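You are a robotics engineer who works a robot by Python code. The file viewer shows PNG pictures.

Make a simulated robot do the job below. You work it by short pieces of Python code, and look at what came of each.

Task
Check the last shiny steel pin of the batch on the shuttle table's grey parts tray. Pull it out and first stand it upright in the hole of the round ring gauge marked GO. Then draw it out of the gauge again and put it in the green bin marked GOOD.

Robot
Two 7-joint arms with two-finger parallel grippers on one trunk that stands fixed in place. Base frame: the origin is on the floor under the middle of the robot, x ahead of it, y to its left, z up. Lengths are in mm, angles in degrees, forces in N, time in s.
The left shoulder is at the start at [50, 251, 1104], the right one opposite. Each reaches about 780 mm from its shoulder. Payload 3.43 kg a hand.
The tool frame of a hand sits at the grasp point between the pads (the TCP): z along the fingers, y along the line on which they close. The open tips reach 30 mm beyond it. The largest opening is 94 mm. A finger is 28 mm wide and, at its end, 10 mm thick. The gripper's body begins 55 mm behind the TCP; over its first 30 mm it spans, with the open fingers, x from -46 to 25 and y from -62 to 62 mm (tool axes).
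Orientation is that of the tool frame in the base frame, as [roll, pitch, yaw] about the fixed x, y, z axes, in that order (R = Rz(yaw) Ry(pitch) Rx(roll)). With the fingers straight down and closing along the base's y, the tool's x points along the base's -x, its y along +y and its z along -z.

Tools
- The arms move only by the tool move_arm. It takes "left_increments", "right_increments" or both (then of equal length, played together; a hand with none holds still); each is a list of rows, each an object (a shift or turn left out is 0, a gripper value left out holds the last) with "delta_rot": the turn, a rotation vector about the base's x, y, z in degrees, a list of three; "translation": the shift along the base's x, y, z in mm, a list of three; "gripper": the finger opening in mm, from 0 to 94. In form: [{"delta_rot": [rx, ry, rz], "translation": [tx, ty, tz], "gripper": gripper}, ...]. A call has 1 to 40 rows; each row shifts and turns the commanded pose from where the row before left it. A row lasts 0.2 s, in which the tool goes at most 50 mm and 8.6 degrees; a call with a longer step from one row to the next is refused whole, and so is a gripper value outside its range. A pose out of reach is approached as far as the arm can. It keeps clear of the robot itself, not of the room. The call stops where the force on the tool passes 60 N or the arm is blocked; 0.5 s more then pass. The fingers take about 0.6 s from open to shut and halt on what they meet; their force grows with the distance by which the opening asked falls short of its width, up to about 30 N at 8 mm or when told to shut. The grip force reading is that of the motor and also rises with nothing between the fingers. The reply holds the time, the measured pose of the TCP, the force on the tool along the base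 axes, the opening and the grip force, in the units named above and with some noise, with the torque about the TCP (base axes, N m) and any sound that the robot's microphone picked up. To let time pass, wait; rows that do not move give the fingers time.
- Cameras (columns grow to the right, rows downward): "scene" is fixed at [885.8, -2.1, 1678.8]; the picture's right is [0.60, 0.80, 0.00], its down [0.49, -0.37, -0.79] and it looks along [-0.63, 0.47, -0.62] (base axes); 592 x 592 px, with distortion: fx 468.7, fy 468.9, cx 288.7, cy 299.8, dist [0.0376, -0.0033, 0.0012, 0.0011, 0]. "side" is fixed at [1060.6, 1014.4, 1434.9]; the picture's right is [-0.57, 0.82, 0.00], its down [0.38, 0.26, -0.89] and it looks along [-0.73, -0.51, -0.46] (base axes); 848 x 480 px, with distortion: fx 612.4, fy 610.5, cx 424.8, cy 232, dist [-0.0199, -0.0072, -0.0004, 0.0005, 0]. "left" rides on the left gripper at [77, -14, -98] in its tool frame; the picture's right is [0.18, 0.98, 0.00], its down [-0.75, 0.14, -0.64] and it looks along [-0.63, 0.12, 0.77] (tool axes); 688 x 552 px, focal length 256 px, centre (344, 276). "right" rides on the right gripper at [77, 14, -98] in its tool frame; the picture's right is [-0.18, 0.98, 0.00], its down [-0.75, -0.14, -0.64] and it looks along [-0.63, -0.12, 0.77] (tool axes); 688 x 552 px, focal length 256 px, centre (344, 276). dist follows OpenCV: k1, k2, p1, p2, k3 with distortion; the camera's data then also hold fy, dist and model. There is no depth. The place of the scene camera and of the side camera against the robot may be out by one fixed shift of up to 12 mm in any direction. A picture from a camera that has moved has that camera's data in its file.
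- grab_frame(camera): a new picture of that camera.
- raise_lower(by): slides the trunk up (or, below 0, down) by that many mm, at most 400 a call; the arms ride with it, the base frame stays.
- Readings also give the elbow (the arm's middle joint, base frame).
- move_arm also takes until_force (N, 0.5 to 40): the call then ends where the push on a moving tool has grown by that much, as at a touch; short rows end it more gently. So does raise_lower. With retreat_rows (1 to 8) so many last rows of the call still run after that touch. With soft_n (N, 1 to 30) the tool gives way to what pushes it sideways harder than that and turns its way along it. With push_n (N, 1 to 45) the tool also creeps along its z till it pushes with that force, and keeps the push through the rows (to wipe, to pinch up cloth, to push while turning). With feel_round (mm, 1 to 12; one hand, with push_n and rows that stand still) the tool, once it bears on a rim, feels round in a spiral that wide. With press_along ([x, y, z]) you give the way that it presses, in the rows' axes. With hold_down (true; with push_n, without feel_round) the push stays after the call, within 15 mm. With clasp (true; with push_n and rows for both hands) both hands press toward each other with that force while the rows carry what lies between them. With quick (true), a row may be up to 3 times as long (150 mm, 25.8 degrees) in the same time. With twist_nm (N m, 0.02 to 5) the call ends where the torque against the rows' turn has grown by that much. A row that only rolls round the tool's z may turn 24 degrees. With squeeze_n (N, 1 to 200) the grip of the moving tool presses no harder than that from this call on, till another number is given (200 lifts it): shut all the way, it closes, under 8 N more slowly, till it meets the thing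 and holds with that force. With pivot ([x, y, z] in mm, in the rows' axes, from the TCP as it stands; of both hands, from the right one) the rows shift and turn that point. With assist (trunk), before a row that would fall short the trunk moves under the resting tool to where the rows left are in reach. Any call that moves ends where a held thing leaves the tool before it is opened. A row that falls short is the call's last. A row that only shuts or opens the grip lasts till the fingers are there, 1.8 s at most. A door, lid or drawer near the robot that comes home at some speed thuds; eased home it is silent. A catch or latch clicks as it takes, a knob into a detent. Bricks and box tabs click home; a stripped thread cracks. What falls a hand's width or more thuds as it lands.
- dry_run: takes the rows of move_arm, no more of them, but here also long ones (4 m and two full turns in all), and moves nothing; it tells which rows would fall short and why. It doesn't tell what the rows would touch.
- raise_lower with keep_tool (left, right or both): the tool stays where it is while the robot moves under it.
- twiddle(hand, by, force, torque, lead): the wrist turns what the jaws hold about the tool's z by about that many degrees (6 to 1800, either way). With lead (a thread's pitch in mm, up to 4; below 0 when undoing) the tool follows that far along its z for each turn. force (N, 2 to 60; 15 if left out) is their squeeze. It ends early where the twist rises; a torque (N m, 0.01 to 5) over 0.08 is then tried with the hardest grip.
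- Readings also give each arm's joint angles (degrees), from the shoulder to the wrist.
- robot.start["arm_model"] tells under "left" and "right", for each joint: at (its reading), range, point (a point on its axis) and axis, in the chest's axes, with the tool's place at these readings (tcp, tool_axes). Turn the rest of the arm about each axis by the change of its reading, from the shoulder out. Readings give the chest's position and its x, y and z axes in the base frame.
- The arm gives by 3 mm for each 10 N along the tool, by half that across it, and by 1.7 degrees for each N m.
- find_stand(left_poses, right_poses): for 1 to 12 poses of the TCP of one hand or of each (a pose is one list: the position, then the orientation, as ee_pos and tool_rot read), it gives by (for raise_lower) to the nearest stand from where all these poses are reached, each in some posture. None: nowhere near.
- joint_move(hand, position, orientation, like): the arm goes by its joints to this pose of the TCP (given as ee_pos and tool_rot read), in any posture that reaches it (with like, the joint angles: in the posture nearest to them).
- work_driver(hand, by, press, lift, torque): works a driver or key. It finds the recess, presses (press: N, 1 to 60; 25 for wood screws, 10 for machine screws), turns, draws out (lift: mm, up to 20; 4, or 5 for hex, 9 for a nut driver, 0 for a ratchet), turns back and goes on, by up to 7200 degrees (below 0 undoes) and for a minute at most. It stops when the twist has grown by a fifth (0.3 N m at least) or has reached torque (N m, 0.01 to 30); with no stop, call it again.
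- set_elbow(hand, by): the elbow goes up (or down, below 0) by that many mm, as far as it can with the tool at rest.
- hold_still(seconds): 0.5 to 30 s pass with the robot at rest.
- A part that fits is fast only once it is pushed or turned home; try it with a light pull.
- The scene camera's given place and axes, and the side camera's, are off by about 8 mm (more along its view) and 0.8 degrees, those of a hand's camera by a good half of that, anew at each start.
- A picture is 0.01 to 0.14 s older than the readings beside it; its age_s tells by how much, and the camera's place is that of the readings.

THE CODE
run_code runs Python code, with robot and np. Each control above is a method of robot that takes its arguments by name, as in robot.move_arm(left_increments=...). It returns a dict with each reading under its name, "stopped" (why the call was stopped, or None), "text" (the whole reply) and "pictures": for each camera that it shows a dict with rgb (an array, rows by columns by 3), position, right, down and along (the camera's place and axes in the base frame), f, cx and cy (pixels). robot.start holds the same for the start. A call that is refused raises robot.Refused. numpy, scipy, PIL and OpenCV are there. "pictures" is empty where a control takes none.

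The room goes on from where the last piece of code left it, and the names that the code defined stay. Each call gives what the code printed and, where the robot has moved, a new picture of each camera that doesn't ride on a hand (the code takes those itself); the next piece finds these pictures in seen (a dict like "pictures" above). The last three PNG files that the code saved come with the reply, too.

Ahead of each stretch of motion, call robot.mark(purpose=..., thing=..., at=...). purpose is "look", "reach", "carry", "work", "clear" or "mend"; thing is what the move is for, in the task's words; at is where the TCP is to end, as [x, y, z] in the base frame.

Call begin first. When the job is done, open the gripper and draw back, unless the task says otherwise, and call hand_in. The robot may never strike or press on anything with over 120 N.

Request:
begin()

```text
The code runs in /workdir/runs/start0.
clock: 0.0
left_ee_pos: [196.6, 278.5, 1242.7]
left_tool_rot: [179.9, 0.0, -180.0]
left_contact_force: [-0.5, 1.1, 0.2]
left_wrist_torque: [-0.02, -0.02, -0.01]
left_grip_width: 94.3
left_grip_force: 0.1
left_joint angles: [10.7, 129.4, 45.7, 111.8, -25.6, 113.2, -129.5]
left_elbow: [25.1, 474.2, 1301.1]
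right_ee_pos: [278.5, 25.5, 1221.5]
right_tool_rot: [179.9, 0.0, 180.0]
right_contact_force: [-0.1, -0.9, 0.3]
right_wrist_torque: [0.01, 0.0, 0.0]
right_grip_width: 94.1
right_grip_force: 0.0
right_joint angles: [125.8, 0.3, -67.2, 80.7, -54.8, 113.9, -84.4]
right_elbow: [286.5, -234.2, 1286.0]
trunk travel left (down, up): [-319.0, 113.0]
chest position: [0.4, -0.5, 1103.5]
chest axes: [[1.0, 0.0, 0.0], [0.0, 1.0, 0.0], [0.0, 0.0, 1.0]]
at 0 s; pictures: scene, side
```

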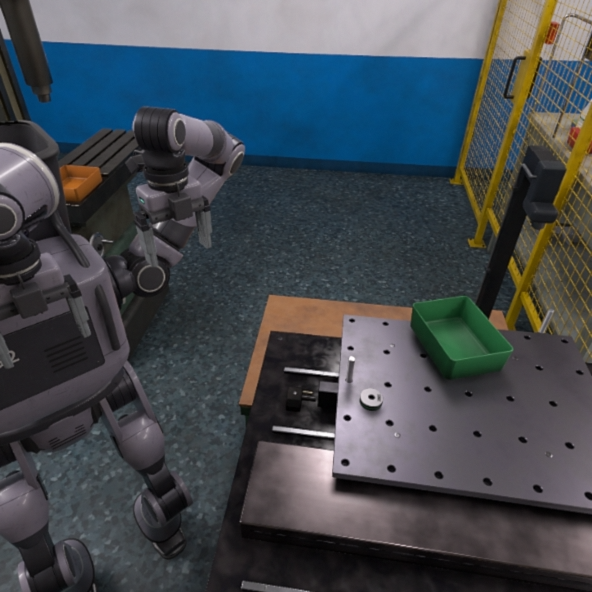

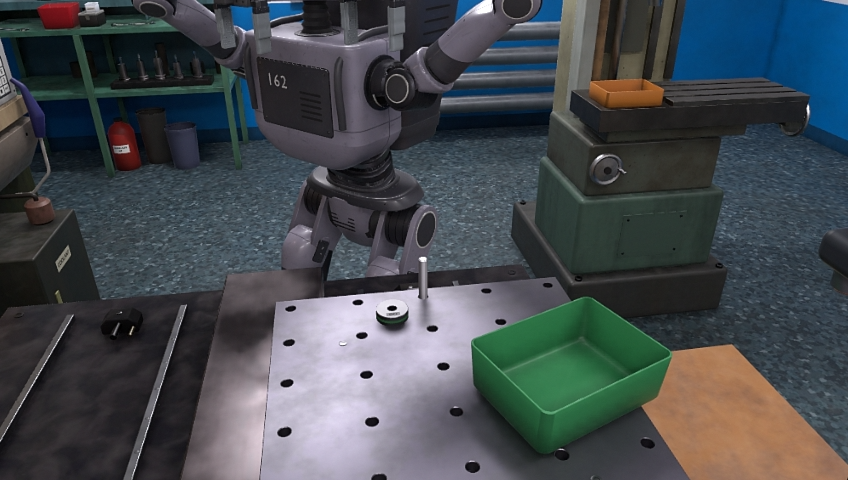

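```python
from PIL import Image
import cv2
print(robot.start.keys())
P=robot.start['pictures']
for k,v in P.items():
    print(k,{a:(b if a!='rgb' else b.shape) for a,b in v.items()})
def crop(p,box,s,name):
    im=Image.fromarray(p['rgb']).crop(box); im=im.resize((int(im.width*s),int(im.height*s)),Image.BICUBIC); im.save(name)
crop(P['scene'],(320,330,420,430),9,'a.png')
crop(P['side'],(360,245,460,345),9,'b.png')
print(robot.start['arm_model'])
l=robot.grab_frame(camera='left')
print(l.keys())
Image.fromarray(l['pictures']['left']['rgb']).save('c.png')
```

```text
dict_keys(['stopped', 'text', 'clock', 'left_ee_pos', 'left_tool_rot', 'left_contact_force', 'left_wrist_torque', 'left_grip_width', 'left_grip_force', 'left_joint angles', 'left_elbow', 'right_ee_pos', 'right_tool_rot', 'right_contact_force', 'right_wrist_torque', 'right_grip_width', 'right_grip_force', 'right_joint angles', 'right_elbow', 'trunk travel left (down, up)', 'chest position', 'chest axes', 'pictures', 'arm_model'])
scene {'position': array([ 885.8,   -2.1, 1678.8]), 'right': array([0.6, 0.8, 0. ]), 'down': array([ 0.4942, -0.3707, -0.7863]), 'along': array([-0.6291,  0.4718, -0.6178]), 'f': 468.7, 'cx': 288.7, 'cy': 299.8, 'fy': 468.9, 'dist': array([ 0.0376, -0.0033,  0.0012,  0.0011,  0.    ]), 'model': 'radial', 'age_s': 0.017, 'rgb': (592, 592, 3)}
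right {'position': array([ 201.6,   40. , 1319.2]), 'right': array([0.1839, 0.983 , 0.0022]), 'down': array([ 0.753 , -0.1423,  0.6425]), 'along': array([ 0.6319, -0.1166, -0.7663]), 'f': 255.7, 'cx': 344.0, 'cy': 276.0, 'age_s': 0.032, 'rgb': (552, 688, 3)}
left {'position': array([ 119.3,  265.3, 1341. ]), 'right': array([-0.1862,  0.9826, -0.0016]), 'down': array([0.753 , 0.1438, 0.6421]), 'along': array([ 0.6311,  0.1183, -0.7666]), 'f': 255.7, 'cx': 344.0, 'cy': 276.0, 'age_s': 0.021, 'rgb': (552, 688, 3)}
side {'position': array([1060.6, 1014.4, 1434.9]), 'right': array([-0.5727,  0.8197,  0.    ]), 'down': array([ 0.3768,  0.2633, -0.8881]), 'along': array([-0.728 , -0.5086, -0.4597]), 'f': 612.4, 'cx': 424.8, 'cy': 232.0, 'fy': 610.5, 'dist': array([-0.0199, -0.0072, -0.0004,  0.0005,  0.    ]), 'model': 'radial', 'age_s': 0.046, 'rgb': (480, 848, 3)}
{'left': {'at': [10.7, 129.39, 45.73, 111.78, -25.59, 113.16, -129.5], 'range': [[-66.0, 170.0], [-23.0, 147.0], [-147.0, 147.0], [2.0, 144.0], [-164.0, 164.0], [-115.0, 115.0], [-172.0, 172.0]], 'point': [[50.0, 186.7, 0.0], [50.0, 251.1, 0.0], [39.5, 320.1, 55.7], [26.6, 472.1, 199.0], [82.7, 417.7, 251.9], [197.3, 278.9, 329.1], [197.3, 278.9, 274.1]], 'axis': [[0.0, -1.0, 0.0], [0.9826, 0.0, 0.1857], [0.1179, -0.7728, -0.6236], [0.8038, 0.443, -0.3971], [-0.5852, 0.7087, -0.394], [0.7711, 0.6367, 0.0], [-0.0005, 0.0006, 1.0]], 'slides': [False, False, False, False, False, False, False], 'tcp': [197.3, 278.8, 139.1], 'tool_axes': [[-1.0, -0.0008, -0.0005], [-0.0008, 1.0, -0.0006], [0.0005, -0.0006, -1.0]]}, 'right': {'at': [125.83, 0.29, -67.22, 80.74, -54.85, 113.9, -84.38], 'range': [[-66.0, 170.0], [-23.0, 147.0], [-147.0, 147.0], [2.0, 144.0], [-164.0, 164.0], [-115.0, 115.0], [-172.0, 172.0]], 'point': [[50.0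, -186.7, 0.0], [50.0, -251.1, 0.0], [122.4, -251.6, 52.3], [286.8, -234.2, 180.5], [295.3, -153.5, 228.5], [277.8, 24.6, 308.2], [277.8, 24.7, 253.2]], 'axis': [[0.0, -1.0, 0.0], [0.5853, 0.0, -0.8108], [0.8108, -0.005, 0.5853], [-0.5413, -0.3872, 0.7464], [-0.0895, 0.9092, 0.4067], [-0.9952, -0.0976, -0.0009], [0.0008, 0.0017, -1.0]], 'slides': [False, False, False, False, False, False, False], 'tcp': [277.9, 24.9, 118.2], 'tool_axes': [[-1.0, 0.0003, -0.0008], [0.0003, 1.0, 0.0017], [0.0008, 0.0017, -1.0]]}}
dict_keys(['stopped', 'text', 'taken', 'pictures'])
at 0 s; pictures: a.png, b.png, c.png
```

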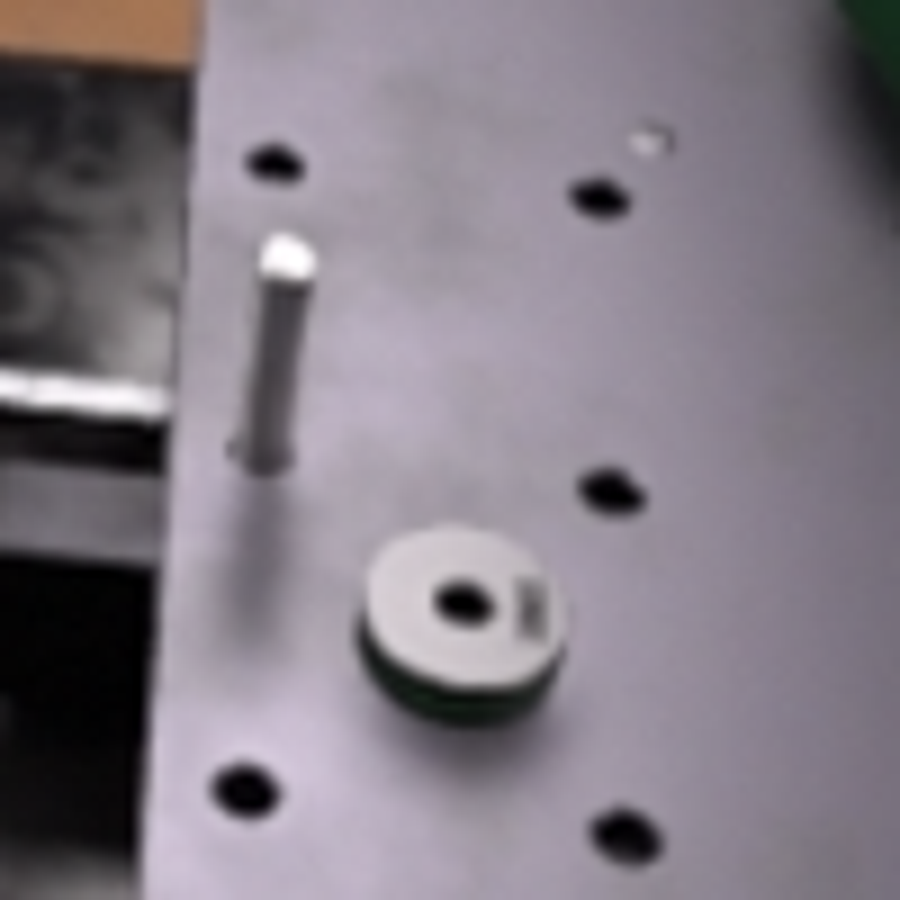

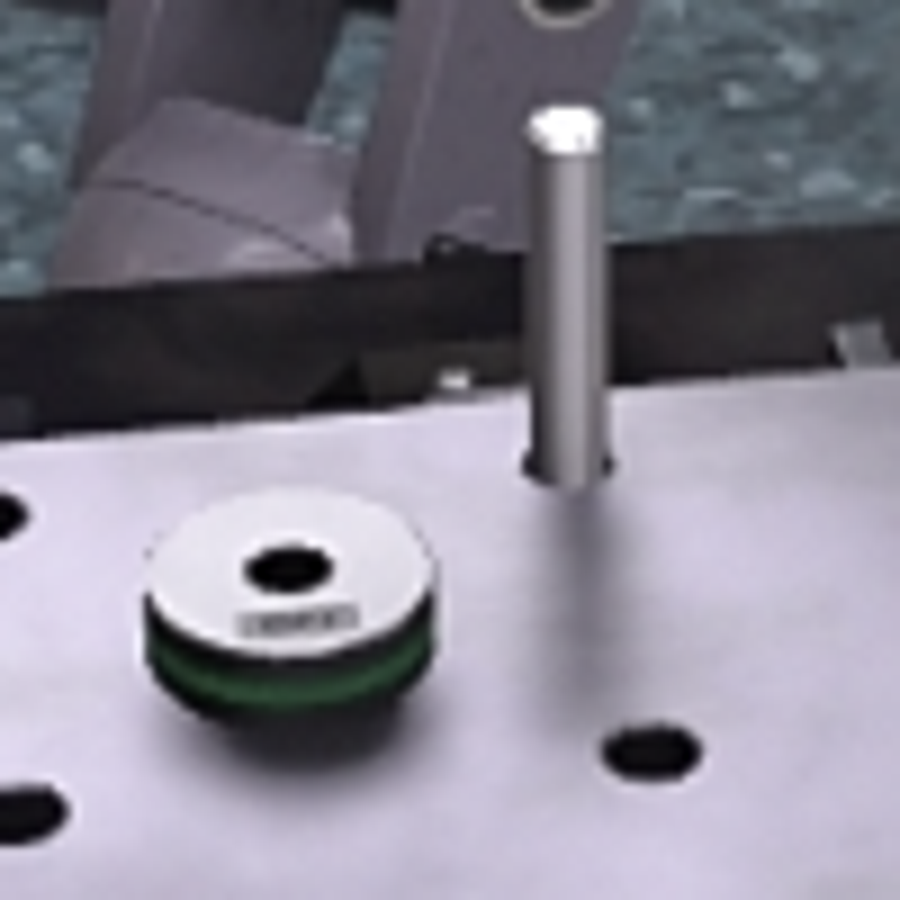

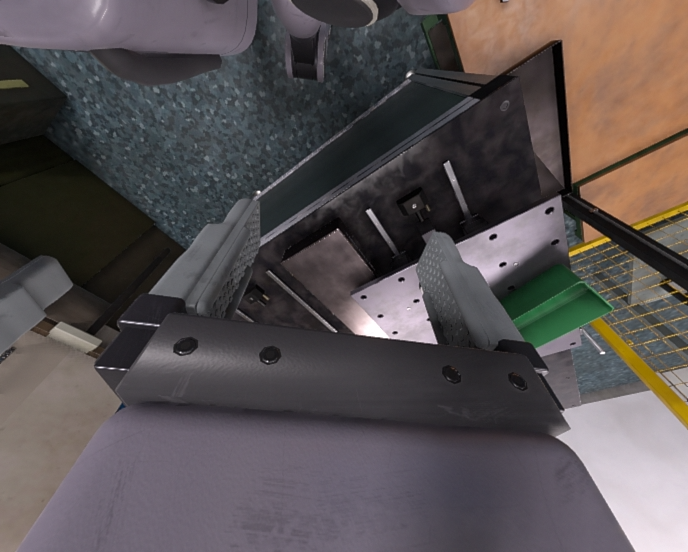

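```python
def ray(p,uv):
    K=np.array([[p['f'],0,p['cx']],[0,p.get('fy',p['f']),p['cy']],[0,0,1.]])
    d=np.array(p.get('dist',np.zeros(5)),float)
    n=cv2.undistortPoints(np.array([[uv]],float),K,d)[0,0]
    v=n[0]*p['right']+n[1]*p['down']+p['along']
    return np.array(p['position'],float),v/np.linalg.norm(v)
def proj(p,X):
    X=np.array(X,float).reshape(-1,3)-p['position']
    c=np.stack([X@p['right'],X@p['down'],X@p['along']],1)
    K=np.array([[p['f'],0,p['cx']],[0,p.get('fy',p['f']),p['cy']],[0,0,1.]])
    d=np.array(p.get('dist',np.zeros(5)),float)
    return cv2.projectPoints(c,np.zeros(3),np.zeros(3),K,d)[0][:,0]
def tri(*rs):
    A=np.zeros((3,3));b=np.zeros(3)
    for o,d in rs:
        M=np.eye(3)-np.outer(d,d);A+=M;b+=M@o
    X=np.linalg.solve(A,b)
    return X.round(1),[round(float(np.linalg.norm(np.cross(X-o,d))),1) for o,d in rs]
def onz(p,uv,z):
    o,d=ray(p,uv);return o+d*(z-o[2])/d[2]
sc,sd=P['scene'],P['side']
A=lambda x,y:(320+x/9-.5,330+y/9-.5)
B=lambda x,y:(360+x/9-.5,245+y/9-.5)
for n,a,b in [('pintop',A(288,256),B(565,126)),('pinbase',A(262,455),B(569,466)),('gauge',A(465,603),B(289,568)),('h',A(611,492),B(651,752)),
  ('binA',(412,303),(472,341)),('h2',A(245,792),(357.5,302)),('h3',A(627,836),(361.5,335)),('h4',A(275,163),(486,290.5)),('h5',A(600,198),(501,322))]:
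    print(n,tri(ray(sc,a),ray(sd,b)))
crop(sc,(400,280,530,400),7,'a.png')
crop(sd,(460,280,690,470),4,'b.png')
Image.fromarray(P['right']['rgb']).save('c.png')
```

```text
pintop (array([389.9, 537.8, 958.8]), [4.3, 4.3])
pinbase (array([388.8, 537.6, 888.2]), [4.3, 4.3])
gauge (array([462.5, 532.2, 905.8]), [4.0, 4.0])
h (array([449.9, 597.7, 888.3]), [3.5, 3.5])
binA (array([440.4, 700.6, 978. ]), [66.6, 66.6])
h2 (array([462.8, 463.6, 889.5]), [4.3, 4.3])
h3 (array([524.2, 524.2, 889.6]), [3.6, 3.6])
h4 (array([313.9, 611.9, 887.4]), [3.8, 3.8])
h5 (array([374.7, 673.1, 885.8]), [3.5, 3.5])
at 0 s; pictures: a.png, b.png, c.png
```

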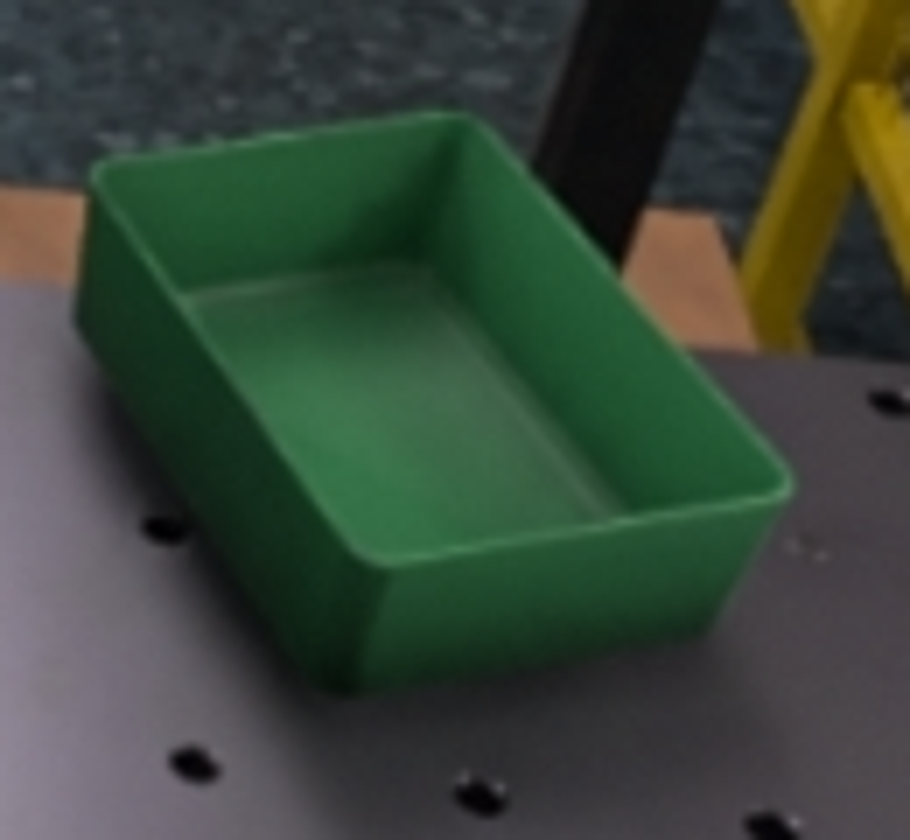

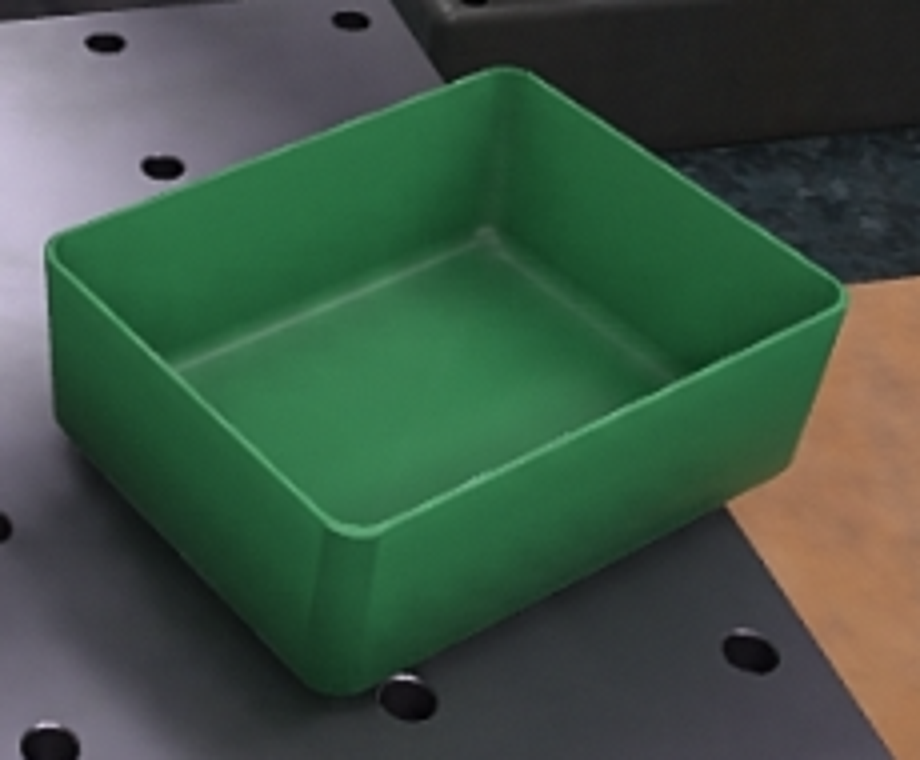

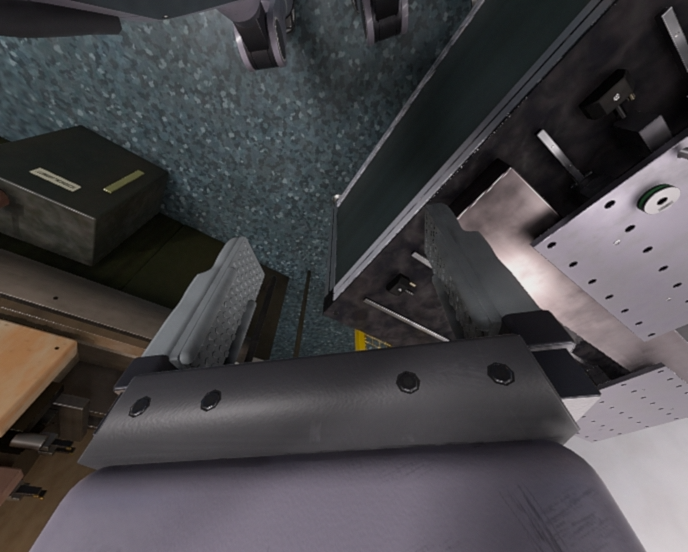

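```python
for n,a,b in [('b1',(412.9,304),(587,297)),('b2',(466,296),(672,354)),('b3',(513,349),(548,414)),('b4',(452,361),(472,341))]:
    print(n,tri(ray(sc,a),ray(sd,b)))
crop(sc,(490,270,592,370),9,'a.png')
crop(P['left'],(480,180,660,400),5,'b.png')
crop(P['right'],(560,100,688,260),6,'c.png')
print(tri(ray(sc,(551,312)),ray(P['left'],(603,352))))
print(tri(ray(sc,(540,333)),ray(P['left'],(584,331))))
```

```text
b1 (array([342.6, 787.7, 956.7]), [3.7, 3.7])
b2 (array([399.3, 920.9, 954.3]), [3.1, 3.1])
b3 (array([580.3, 839.5, 955.8]), [1.8, 1.8])
b4 (array([521.6, 706.4, 955.7]), [5.0, 5.0])
(array([ 560.8, 1028.5,  956.2]), [3.4, 3.4])
(array([ 559.1, 1024. ,  890.3]), [4.1, 4.1])
at 0 s; pictures: a.png, b.png, c.png
```

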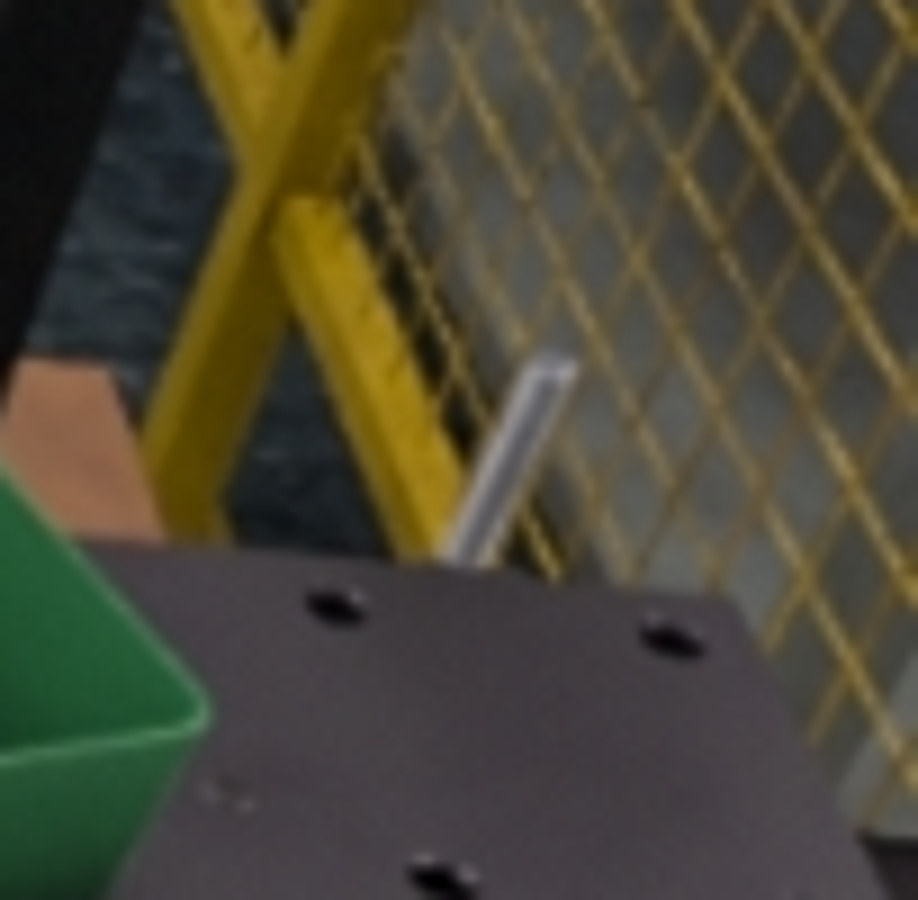

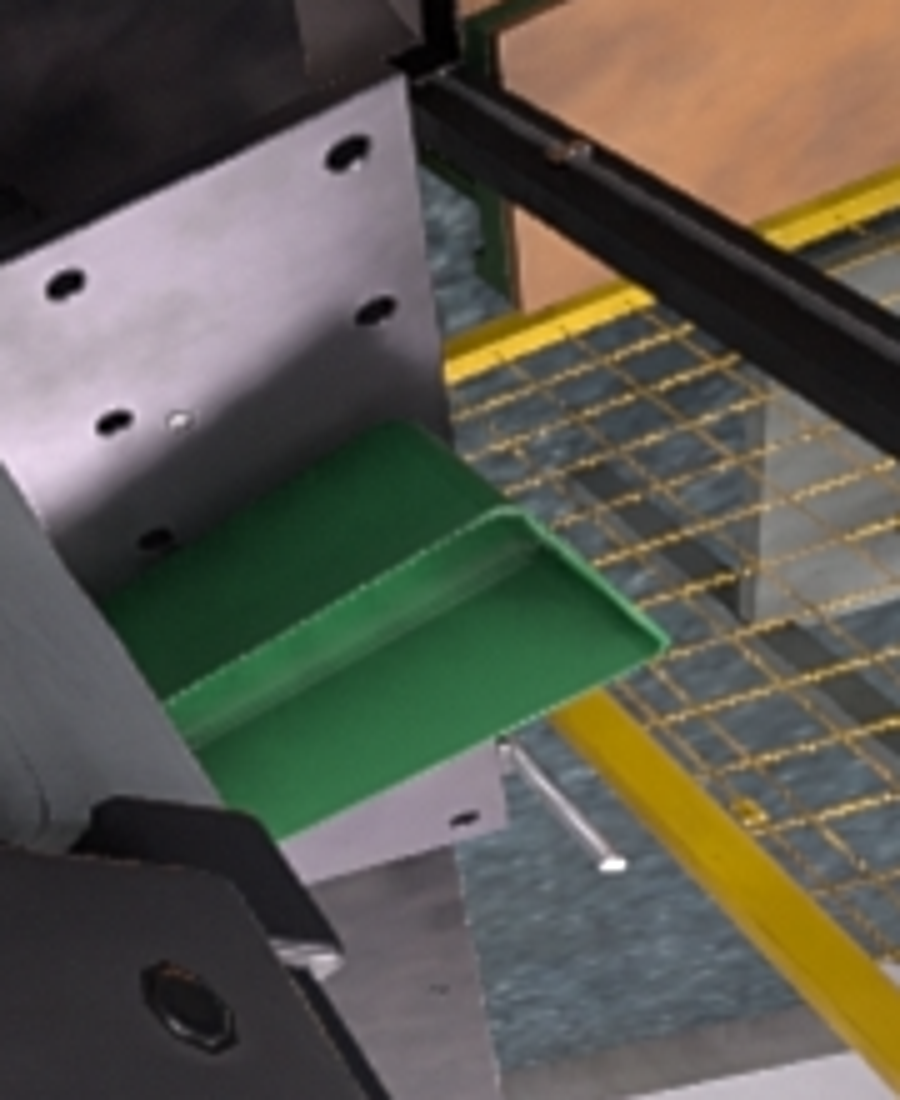

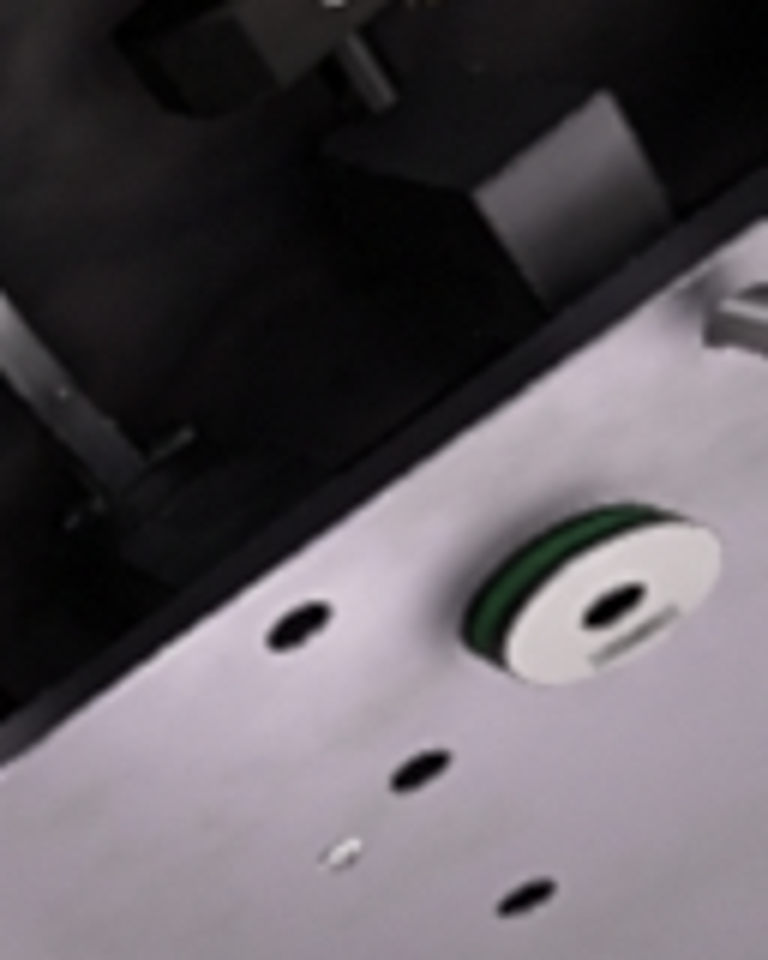

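```python
from scipy.spatial.transform import Rotation as Ro
def Rof(e): return Ro.from_euler('xyz',e,degrees=True).as_matrix()
def Eof(R): return Ro.from_matrix(R).as_euler('xyz',degrees=True)
def RV(v): return Ro.from_rotvec(np.array(v,float),degrees=True).as_matrix()
R0=Rof([180,0,180])
def Rt(yaw,tilt,az=None):
    az=yaw if az is None else az
    a=np.radians(az)
    return RV(np.array([np.sin(a),-np.cos(a),0])*tilt)@RV([0,0,yaw])@R0
print(Rt(55,35)[:,2])
def step(p0,Ra,p1,Rb): return dict(translation=(np.array(p1,float)-p0).tolist(),delta_rot=Ro.from_matrix(Rb@Ra.T).as_rotvec(degrees=True).tolist())
p0=np.array(robot.start['left_ee_pos'])
for yaw in (40,55):
  for tilt in (30,36,42):
    W=[(p0,R0),([389,538,1040],Rt(yaw,0)),([389,538,950],Rt(yaw,0)),([389,538,1000],Rt(yaw,0)),([462,532,1000],Rt(yaw,0)),([462,532,960],Rt(yaw,0)),([462,532,1050],Rt(yaw,0)),([430,790,1040],Rt(55,tilt)),([430,790,950],Rt(55,tilt))]
    r=robot.dry_run(left_increments=[step(*W[i],*W[i+1]) for i in range(len(W)-1)])
    print(yaw,tilt,r['text'])
crop(sc,(110,90,260,290),5,'a.png')
crop(sc,(0,200,130,390),5,'b.png')
crop(sd,(190,0,430,80),5,'c.png')
```

```text
[ 0.32898993  0.46984631 -0.81915204]
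40 30 every row is in reach
40 36 every row is in reach
40 42 every row is in reach
55 30 every row is in reach
55 36 every row is in reach
55 42 every row is in reach
at 0 s; pictures: scene, side, a.png, b.png, c.png
```

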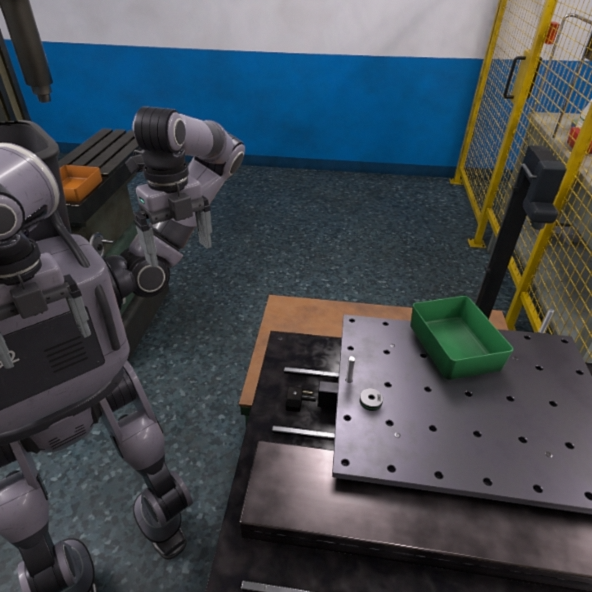

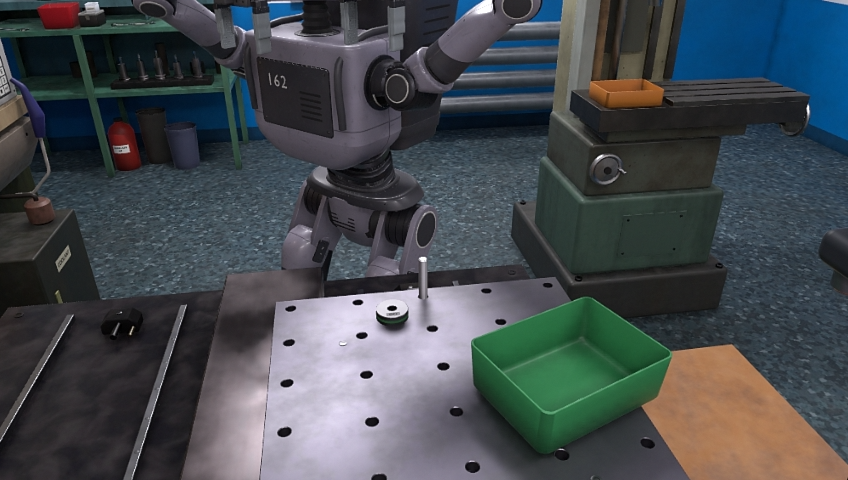

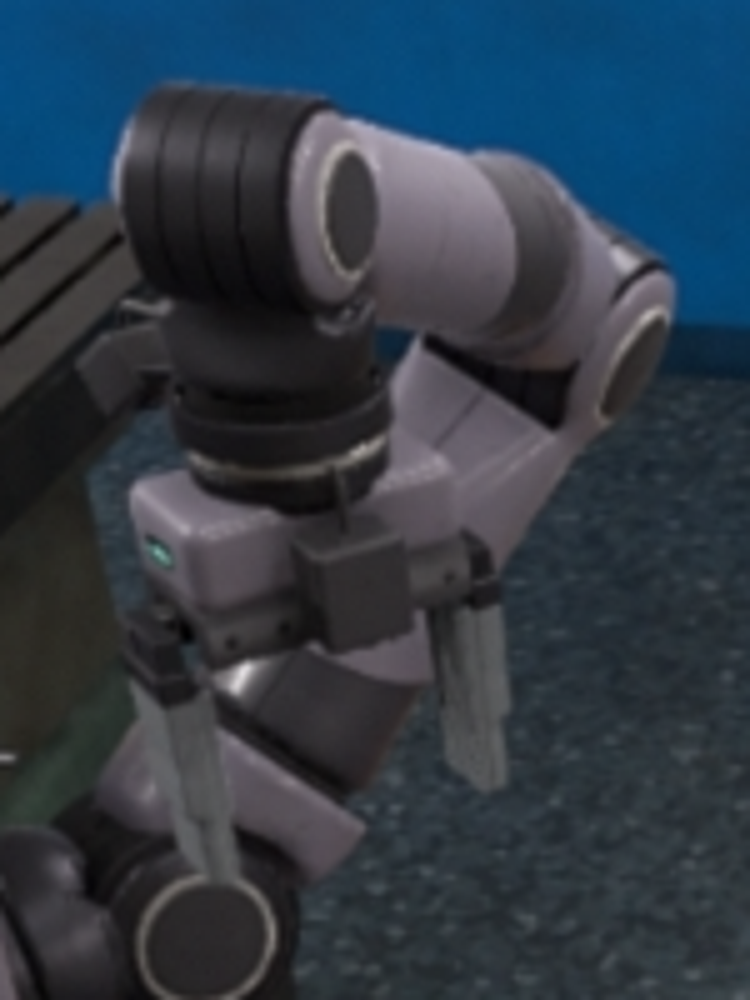

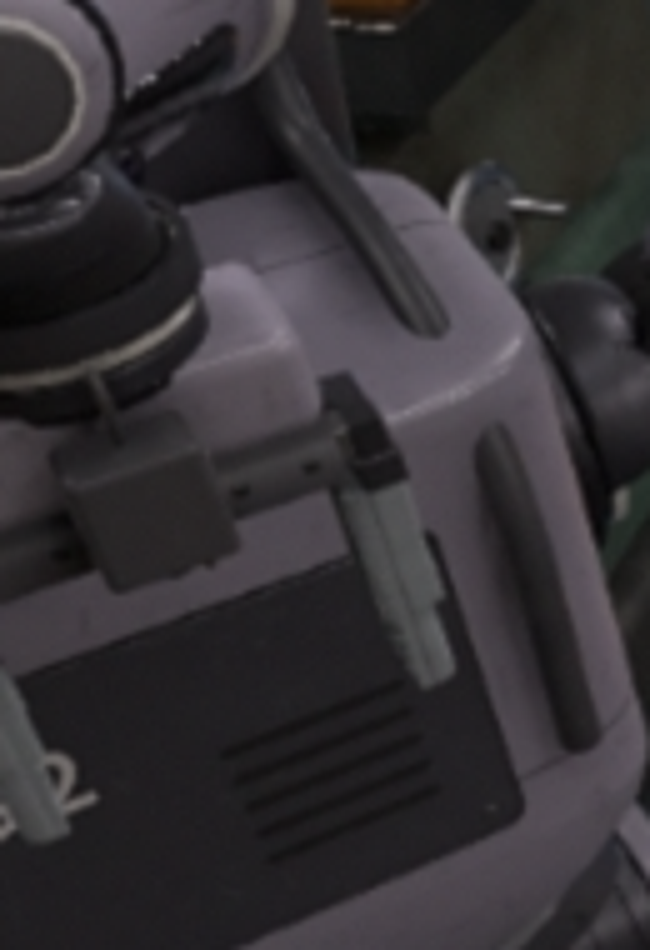

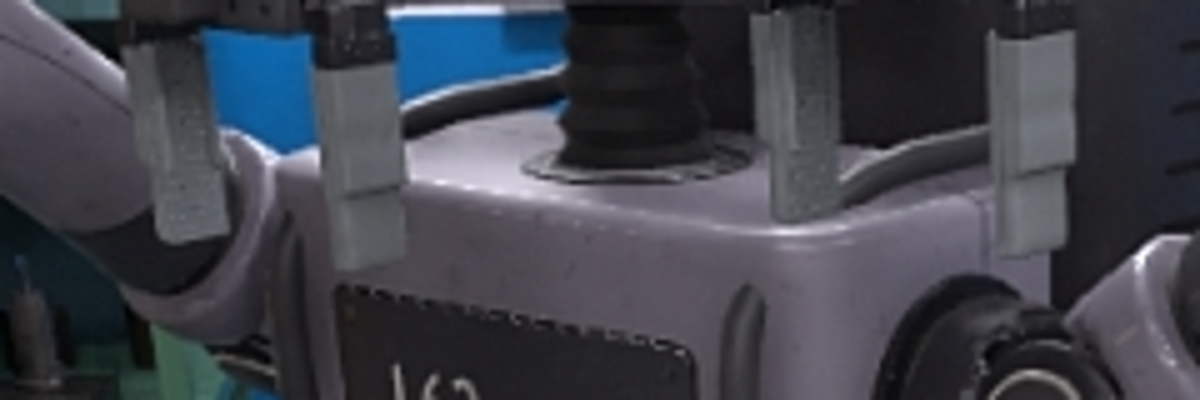

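```python
from scipy.spatial.transform import Slerp
from math import comb
cmd=dict(p=p0.copy(),R=Rof(robot.start['left_tool_rot']),g=94.)
def path(ctrl,R1=None,g1=None,n=12,rot_span=(0,1)):
    C=np.array([cmd['p']]+[np.array(c,float) for c in ctrl]);m=len(C)-1
    u=np.linspace(0,1,400);Q=sum(comb(m,i)*((1-u)**(m-i)*u**i)[:,None]*C[i] for i in range(m+1))
    L=np.r_[0,np.cumsum(np.linalg.norm(np.diff(Q,axis=0),axis=1))];L=L/L[-1] if L[-1]>1e-6 else u
    t=np.linspace(0,1,n+1);s=0.75*(3*t**2-2*t**3)+0.25*t
    pts=np.stack([np.interp(s,L,Q[:,k]) for k in range(3)],1)
    R1=cmd['R'] if R1 is None else R1
    rv=Ro.from_matrix(R1@cmd['R'].T).as_rotvec(degrees=True)
    sr=np.clip((s-rot_span[0])/(rot_span[1]-rot_span[0]),0,1)
    rows=[]
    for i in range(n):
        r=dict(translation=(pts[i+1]-pts[i]).tolist(),delta_rot=(rv*(sr[i+1]-sr[i])).tolist())
        if g1 is not None and i>=n//3: r['gripper']=float(g1)
        rows.append(r)
    return rows,pts[-1],R1
def go(ctrl,R1=None,g1=None,n=12,rot_span=(0,1),**kw):
    rows,p,R=path(ctrl,R1,g1,n,rot_span)
    r=robot.move_arm(left_increments=rows,**kw)
    if r['stopped']: cmd['p']=np.array(r['left_ee_pos']);cmd['R']=Rof(r['left_tool_rot'])
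    else: cmd['p']=p;cmd['R']=R
    show(r);return r
def show(r):
    print('\n'.join(l for l in r['text'].split('\n') if not l.startswith('right') and not l.startswith('chest axes')), '\nstopped:',r['stopped'])
def grab(c): return robot.grab_frame(camera=c)['pictures'][c]
def avg(c,n=5):
    ps=[grab(c) for _ in range(n)]
    p=dict(ps[-1]);p['rgb']=np.mean([q['rgb'].astype(float) for q in ps],0).round().astype(np.uint8)
    for k in('position','right','down','along'):p[k]=np.mean([q[k] for q in ps],0)
    return p
V0={c:avg(c) for c in('scene','side','left','right')}
RG=Rt(50,0)
robot.mark(purpose='reach',thing='steel pin',at=[389,538,1020])
r1=go([[370,510,1200],[389,538,1020]],RG,44,n=15,rot_span=(0,.9))
V1={c:avg(c) for c in('scene','side','left')}
crop(V1['left'],(0,0,688,552),1.6,'a.png')
```

```text
clock: 3.6
left_ee_pos: [389.4, 539.6, 1018.4]
left_tool_rot: [-179.9, -0.1, -130.0]
left_contact_force: [-0.1, 0.3, 0.4]
left_wrist_torque: [0.01, -0.04, 0.03]
left_grip_width: 44.4
left_grip_force: 0.0
left_joint angles: [-14.1, 118.1, 5.0, 85.4, -61.7, 82.5, -131.7]
left_elbow: [103.6, 511.7, 1237.2]
left joints allow a turn about the tool's z of: [40.0, -320.0]
trunk travel left (down, up): [-319.0, 113.0]
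chest position: [-0.2, -0.8, 1103.9] 
stopped: None
at 4 s; pictures: scene, side, a.png
```

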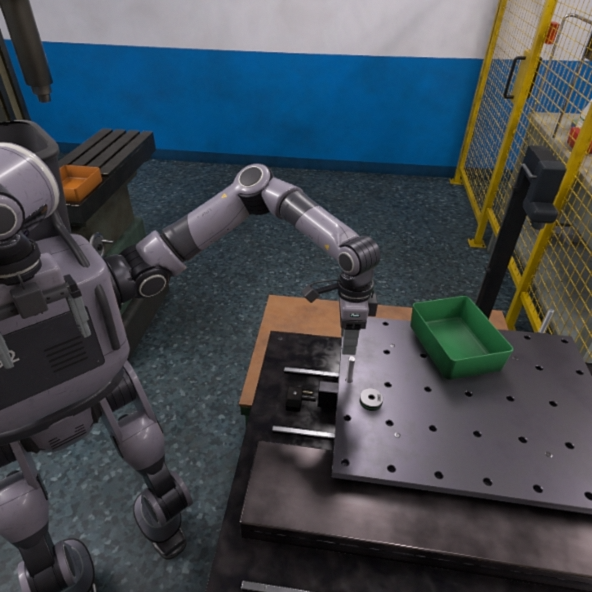

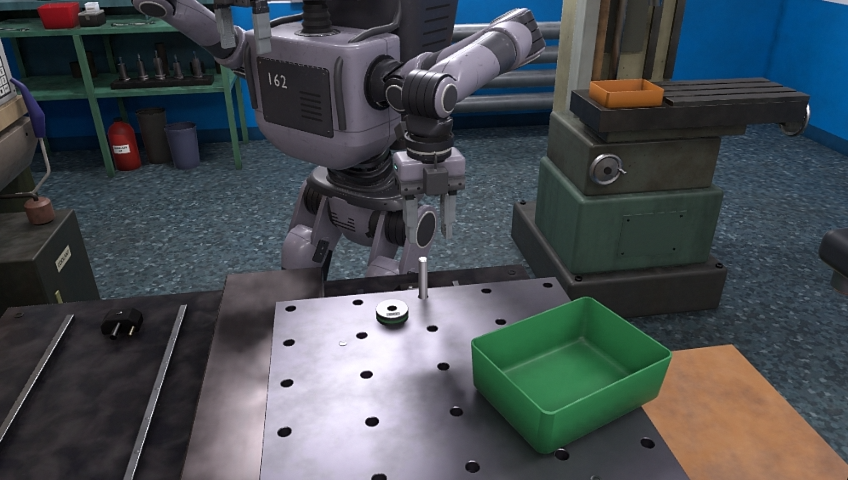

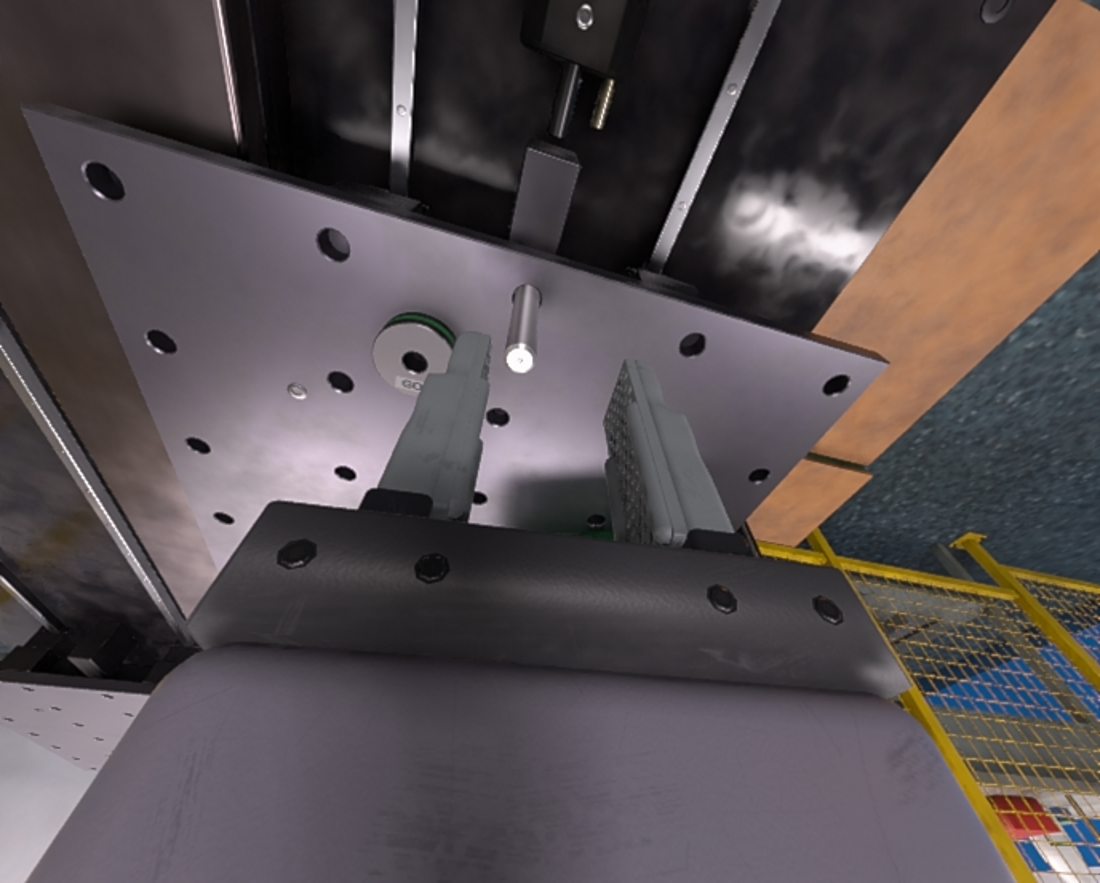

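```python
from scipy import ndimage as ndi
def blob(p,uv,rad,dark=True):
    g=p['rgb'].astype(float).mean(2);x,y=int(round(uv[0])),int(round(uv[1]))
    if x-rad<0 or y-rad<0 or x+rad>=g.shape[1] or y+rad>=g.shape[0]:return None
    w=g[y-rad:y+rad+1,x-rad:x+rad+1];S=6
    W=cv2.resize(w,None,fx=S,fy=S,interpolation=cv2.INTER_CUBIC)
    bg=np.median(w);mn=w.min()
    if bg-mn<20:return None
    m=W<(0.6*bg+0.4*mn);lab,n=ndi.label(m);best=None
    for k in range(1,n+1):
        mk=lab==k
        if mk[0].any() or mk[-1].any() or mk[:,0].any() or mk[:,-1].any() or mk.sum()<S*S*4:continue
        c=ndi.center_of_mass(ndi.binary_fill_holes(mk));c=np.array([(c[1]+.5)/S-.5+x-rad,(c[0]+.5)/S-.5+y-rad])
        if best is None or np.linalg.norm(c-uv)<np.linalg.norm(best-uv):best=c
    return best
e1=np.array([-1,1,0])/2**.5;e2=np.array([1,1,0])/2**.5
views={'sc':V0['scene'],'sd':V0['side'],'l0':V0['left'],'r0':V0['right'],'l1':V1['left']}
obs={}
ims=[]
for k,p in views.items():
    im=p['rgb'].copy();im=cv2.resize(im,None,fx=2,fy=2,interpolation=cv2.INTER_CUBIC);obs[k]={}
    for i in range(-2,3):
        for j in range(6):
            X=np.array([388.8,537.6,888])+105*i*e1+86*j*e2
            if (X-p['position'])@p['along']<10:continue
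            uv=proj(p,X)[0];c=blob(p,uv,{'l1':26,'sd':16}.get(k,11))
            cv2.circle(im,tuple((uv*2+.5).astype(int).tolist()),2,(255,255,0),-1)
            if c is not None:
                obs[k][(i,j)]=c;cv2.circle(im,tuple((c*2+1).astype(int).tolist()),2,(255,0,0),-1);cv2.putText(im,f'{i},{j}',tuple((c*2+8).astype(int).tolist()),0,.5,(0,255,255))
    ims.append(im);print(k,list(obs[k]))
Image.fromarray(ims[4]).save('a.png')
Image.fromarray(np.hstack([ims[2][300:900,676:1376],ims[3][300:900,900:1376]])).save('b.png')
Image.fromarray(np.hstack([ims[0][584:1084,640:],ims[1][460:,500:1400]])).save('c.png')
```

```text
sc [(-2, 0), (-2, 1), (-2, 2), (-2, 3), (-2, 4), (-1, 0), (-1, 1), (-1, 2), (-1, 3), (-1, 4), (-1, 5), (0, 1), (0, 2), (0, 3), (0, 4), (0, 5), (1, 0), (1, 1), (1, 2), (1, 5), (2, 0), (2, 1), (2, 5)]
sd [(-2, 0), (-2, 1), (-2, 2), (-2, 3), (-1, 0), (-1, 1), (-1, 2), (-1, 3), (0, 1), (0, 2), (0, 3), (1, 0), (1, 1), (1, 4), (2, 0), (2, 4)]
l0 [(-2, 0), (-2, 1), (-2, 2), (-1, 0), (-1, 1), (1, 0), (1, 1), (2, 1), (2, 2)]
r0 [(-2, 0), (-2, 1), (-2, 2), (-2, 3), (-2, 4), (-2, 5), (-1, 1), (-1, 2), (-1, 3)]
l1 [(-2, 1), (-2, 2), (-2, 3), (-1, 0), (-1, 1), (-1, 2), (0, 0), (0, 1), (0, 3), (1, 2), (2, 1), (2, 2), (2, 3)]
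at 4 s; pictures: a.png, b.png, c.png
```

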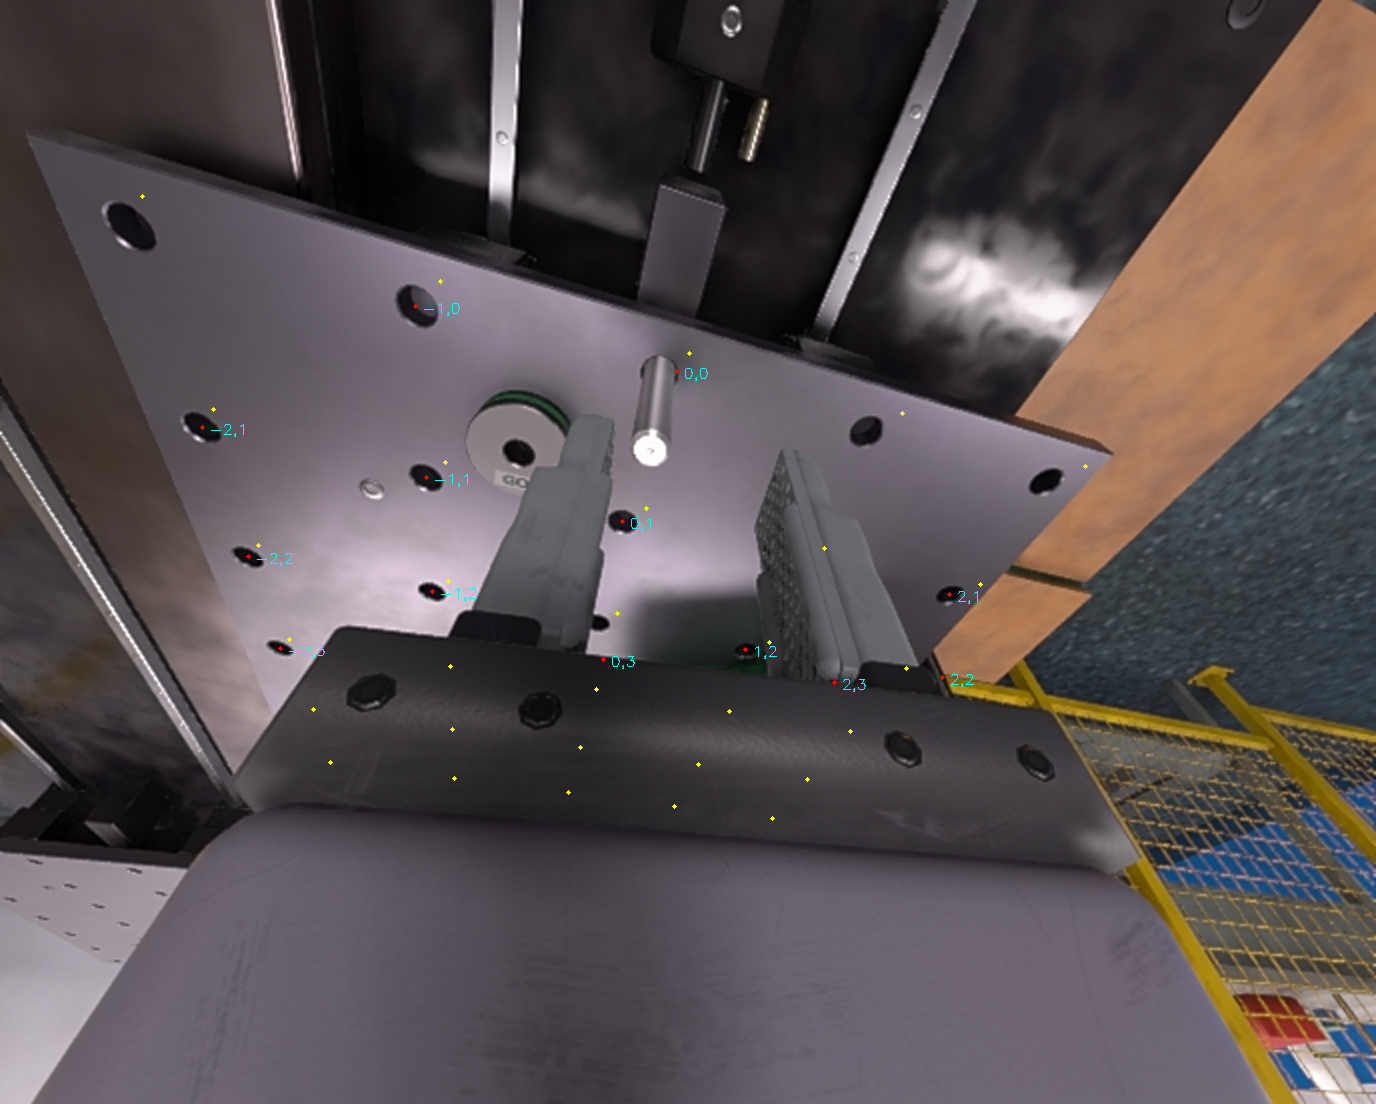

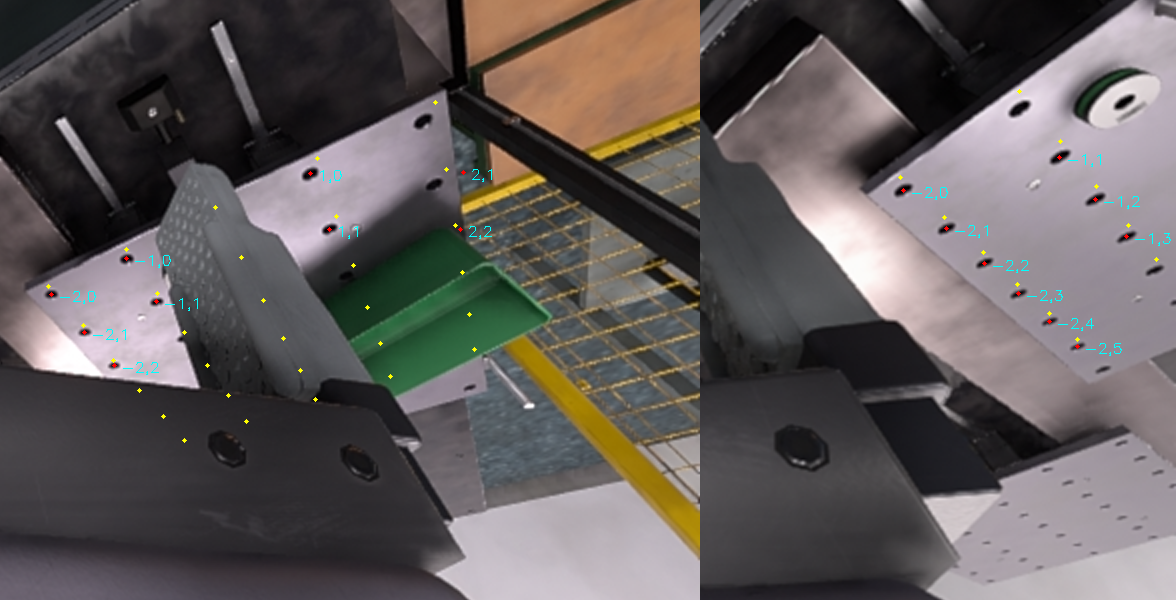

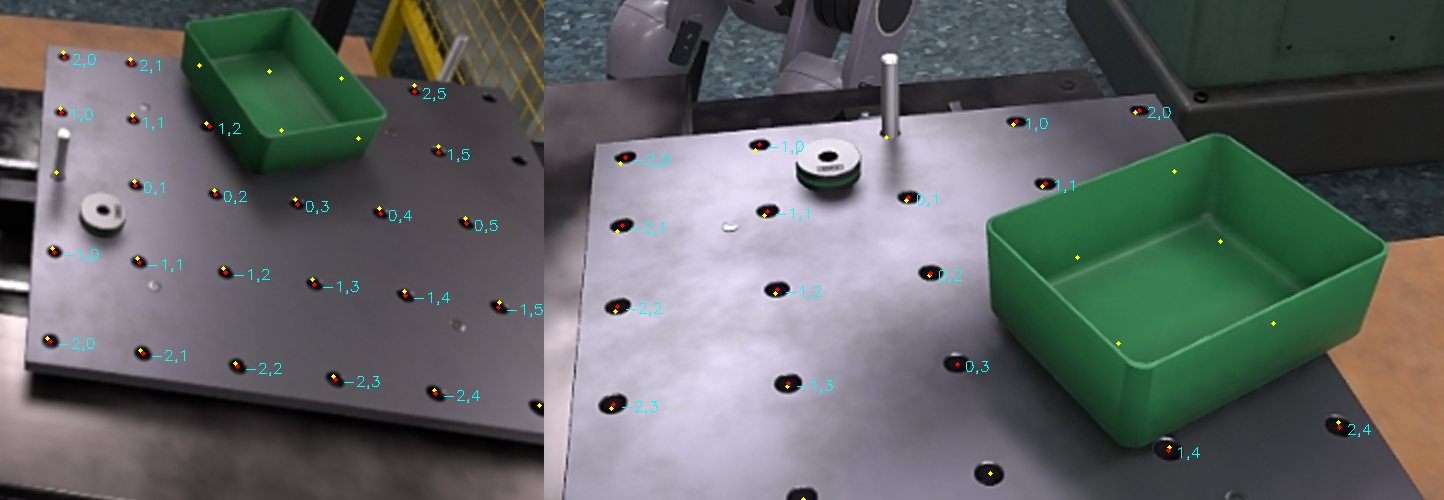

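```python
crop(V1['left'],(220,160,460,350),5,'d.png')
crop(V1['side'],(380,185,480,310),8,'e.png')
crop(V1['scene'],(300,275,400,395),8,'f.png')
```

```text
at 4 s; pictures: d.png, e.png, f.png
```

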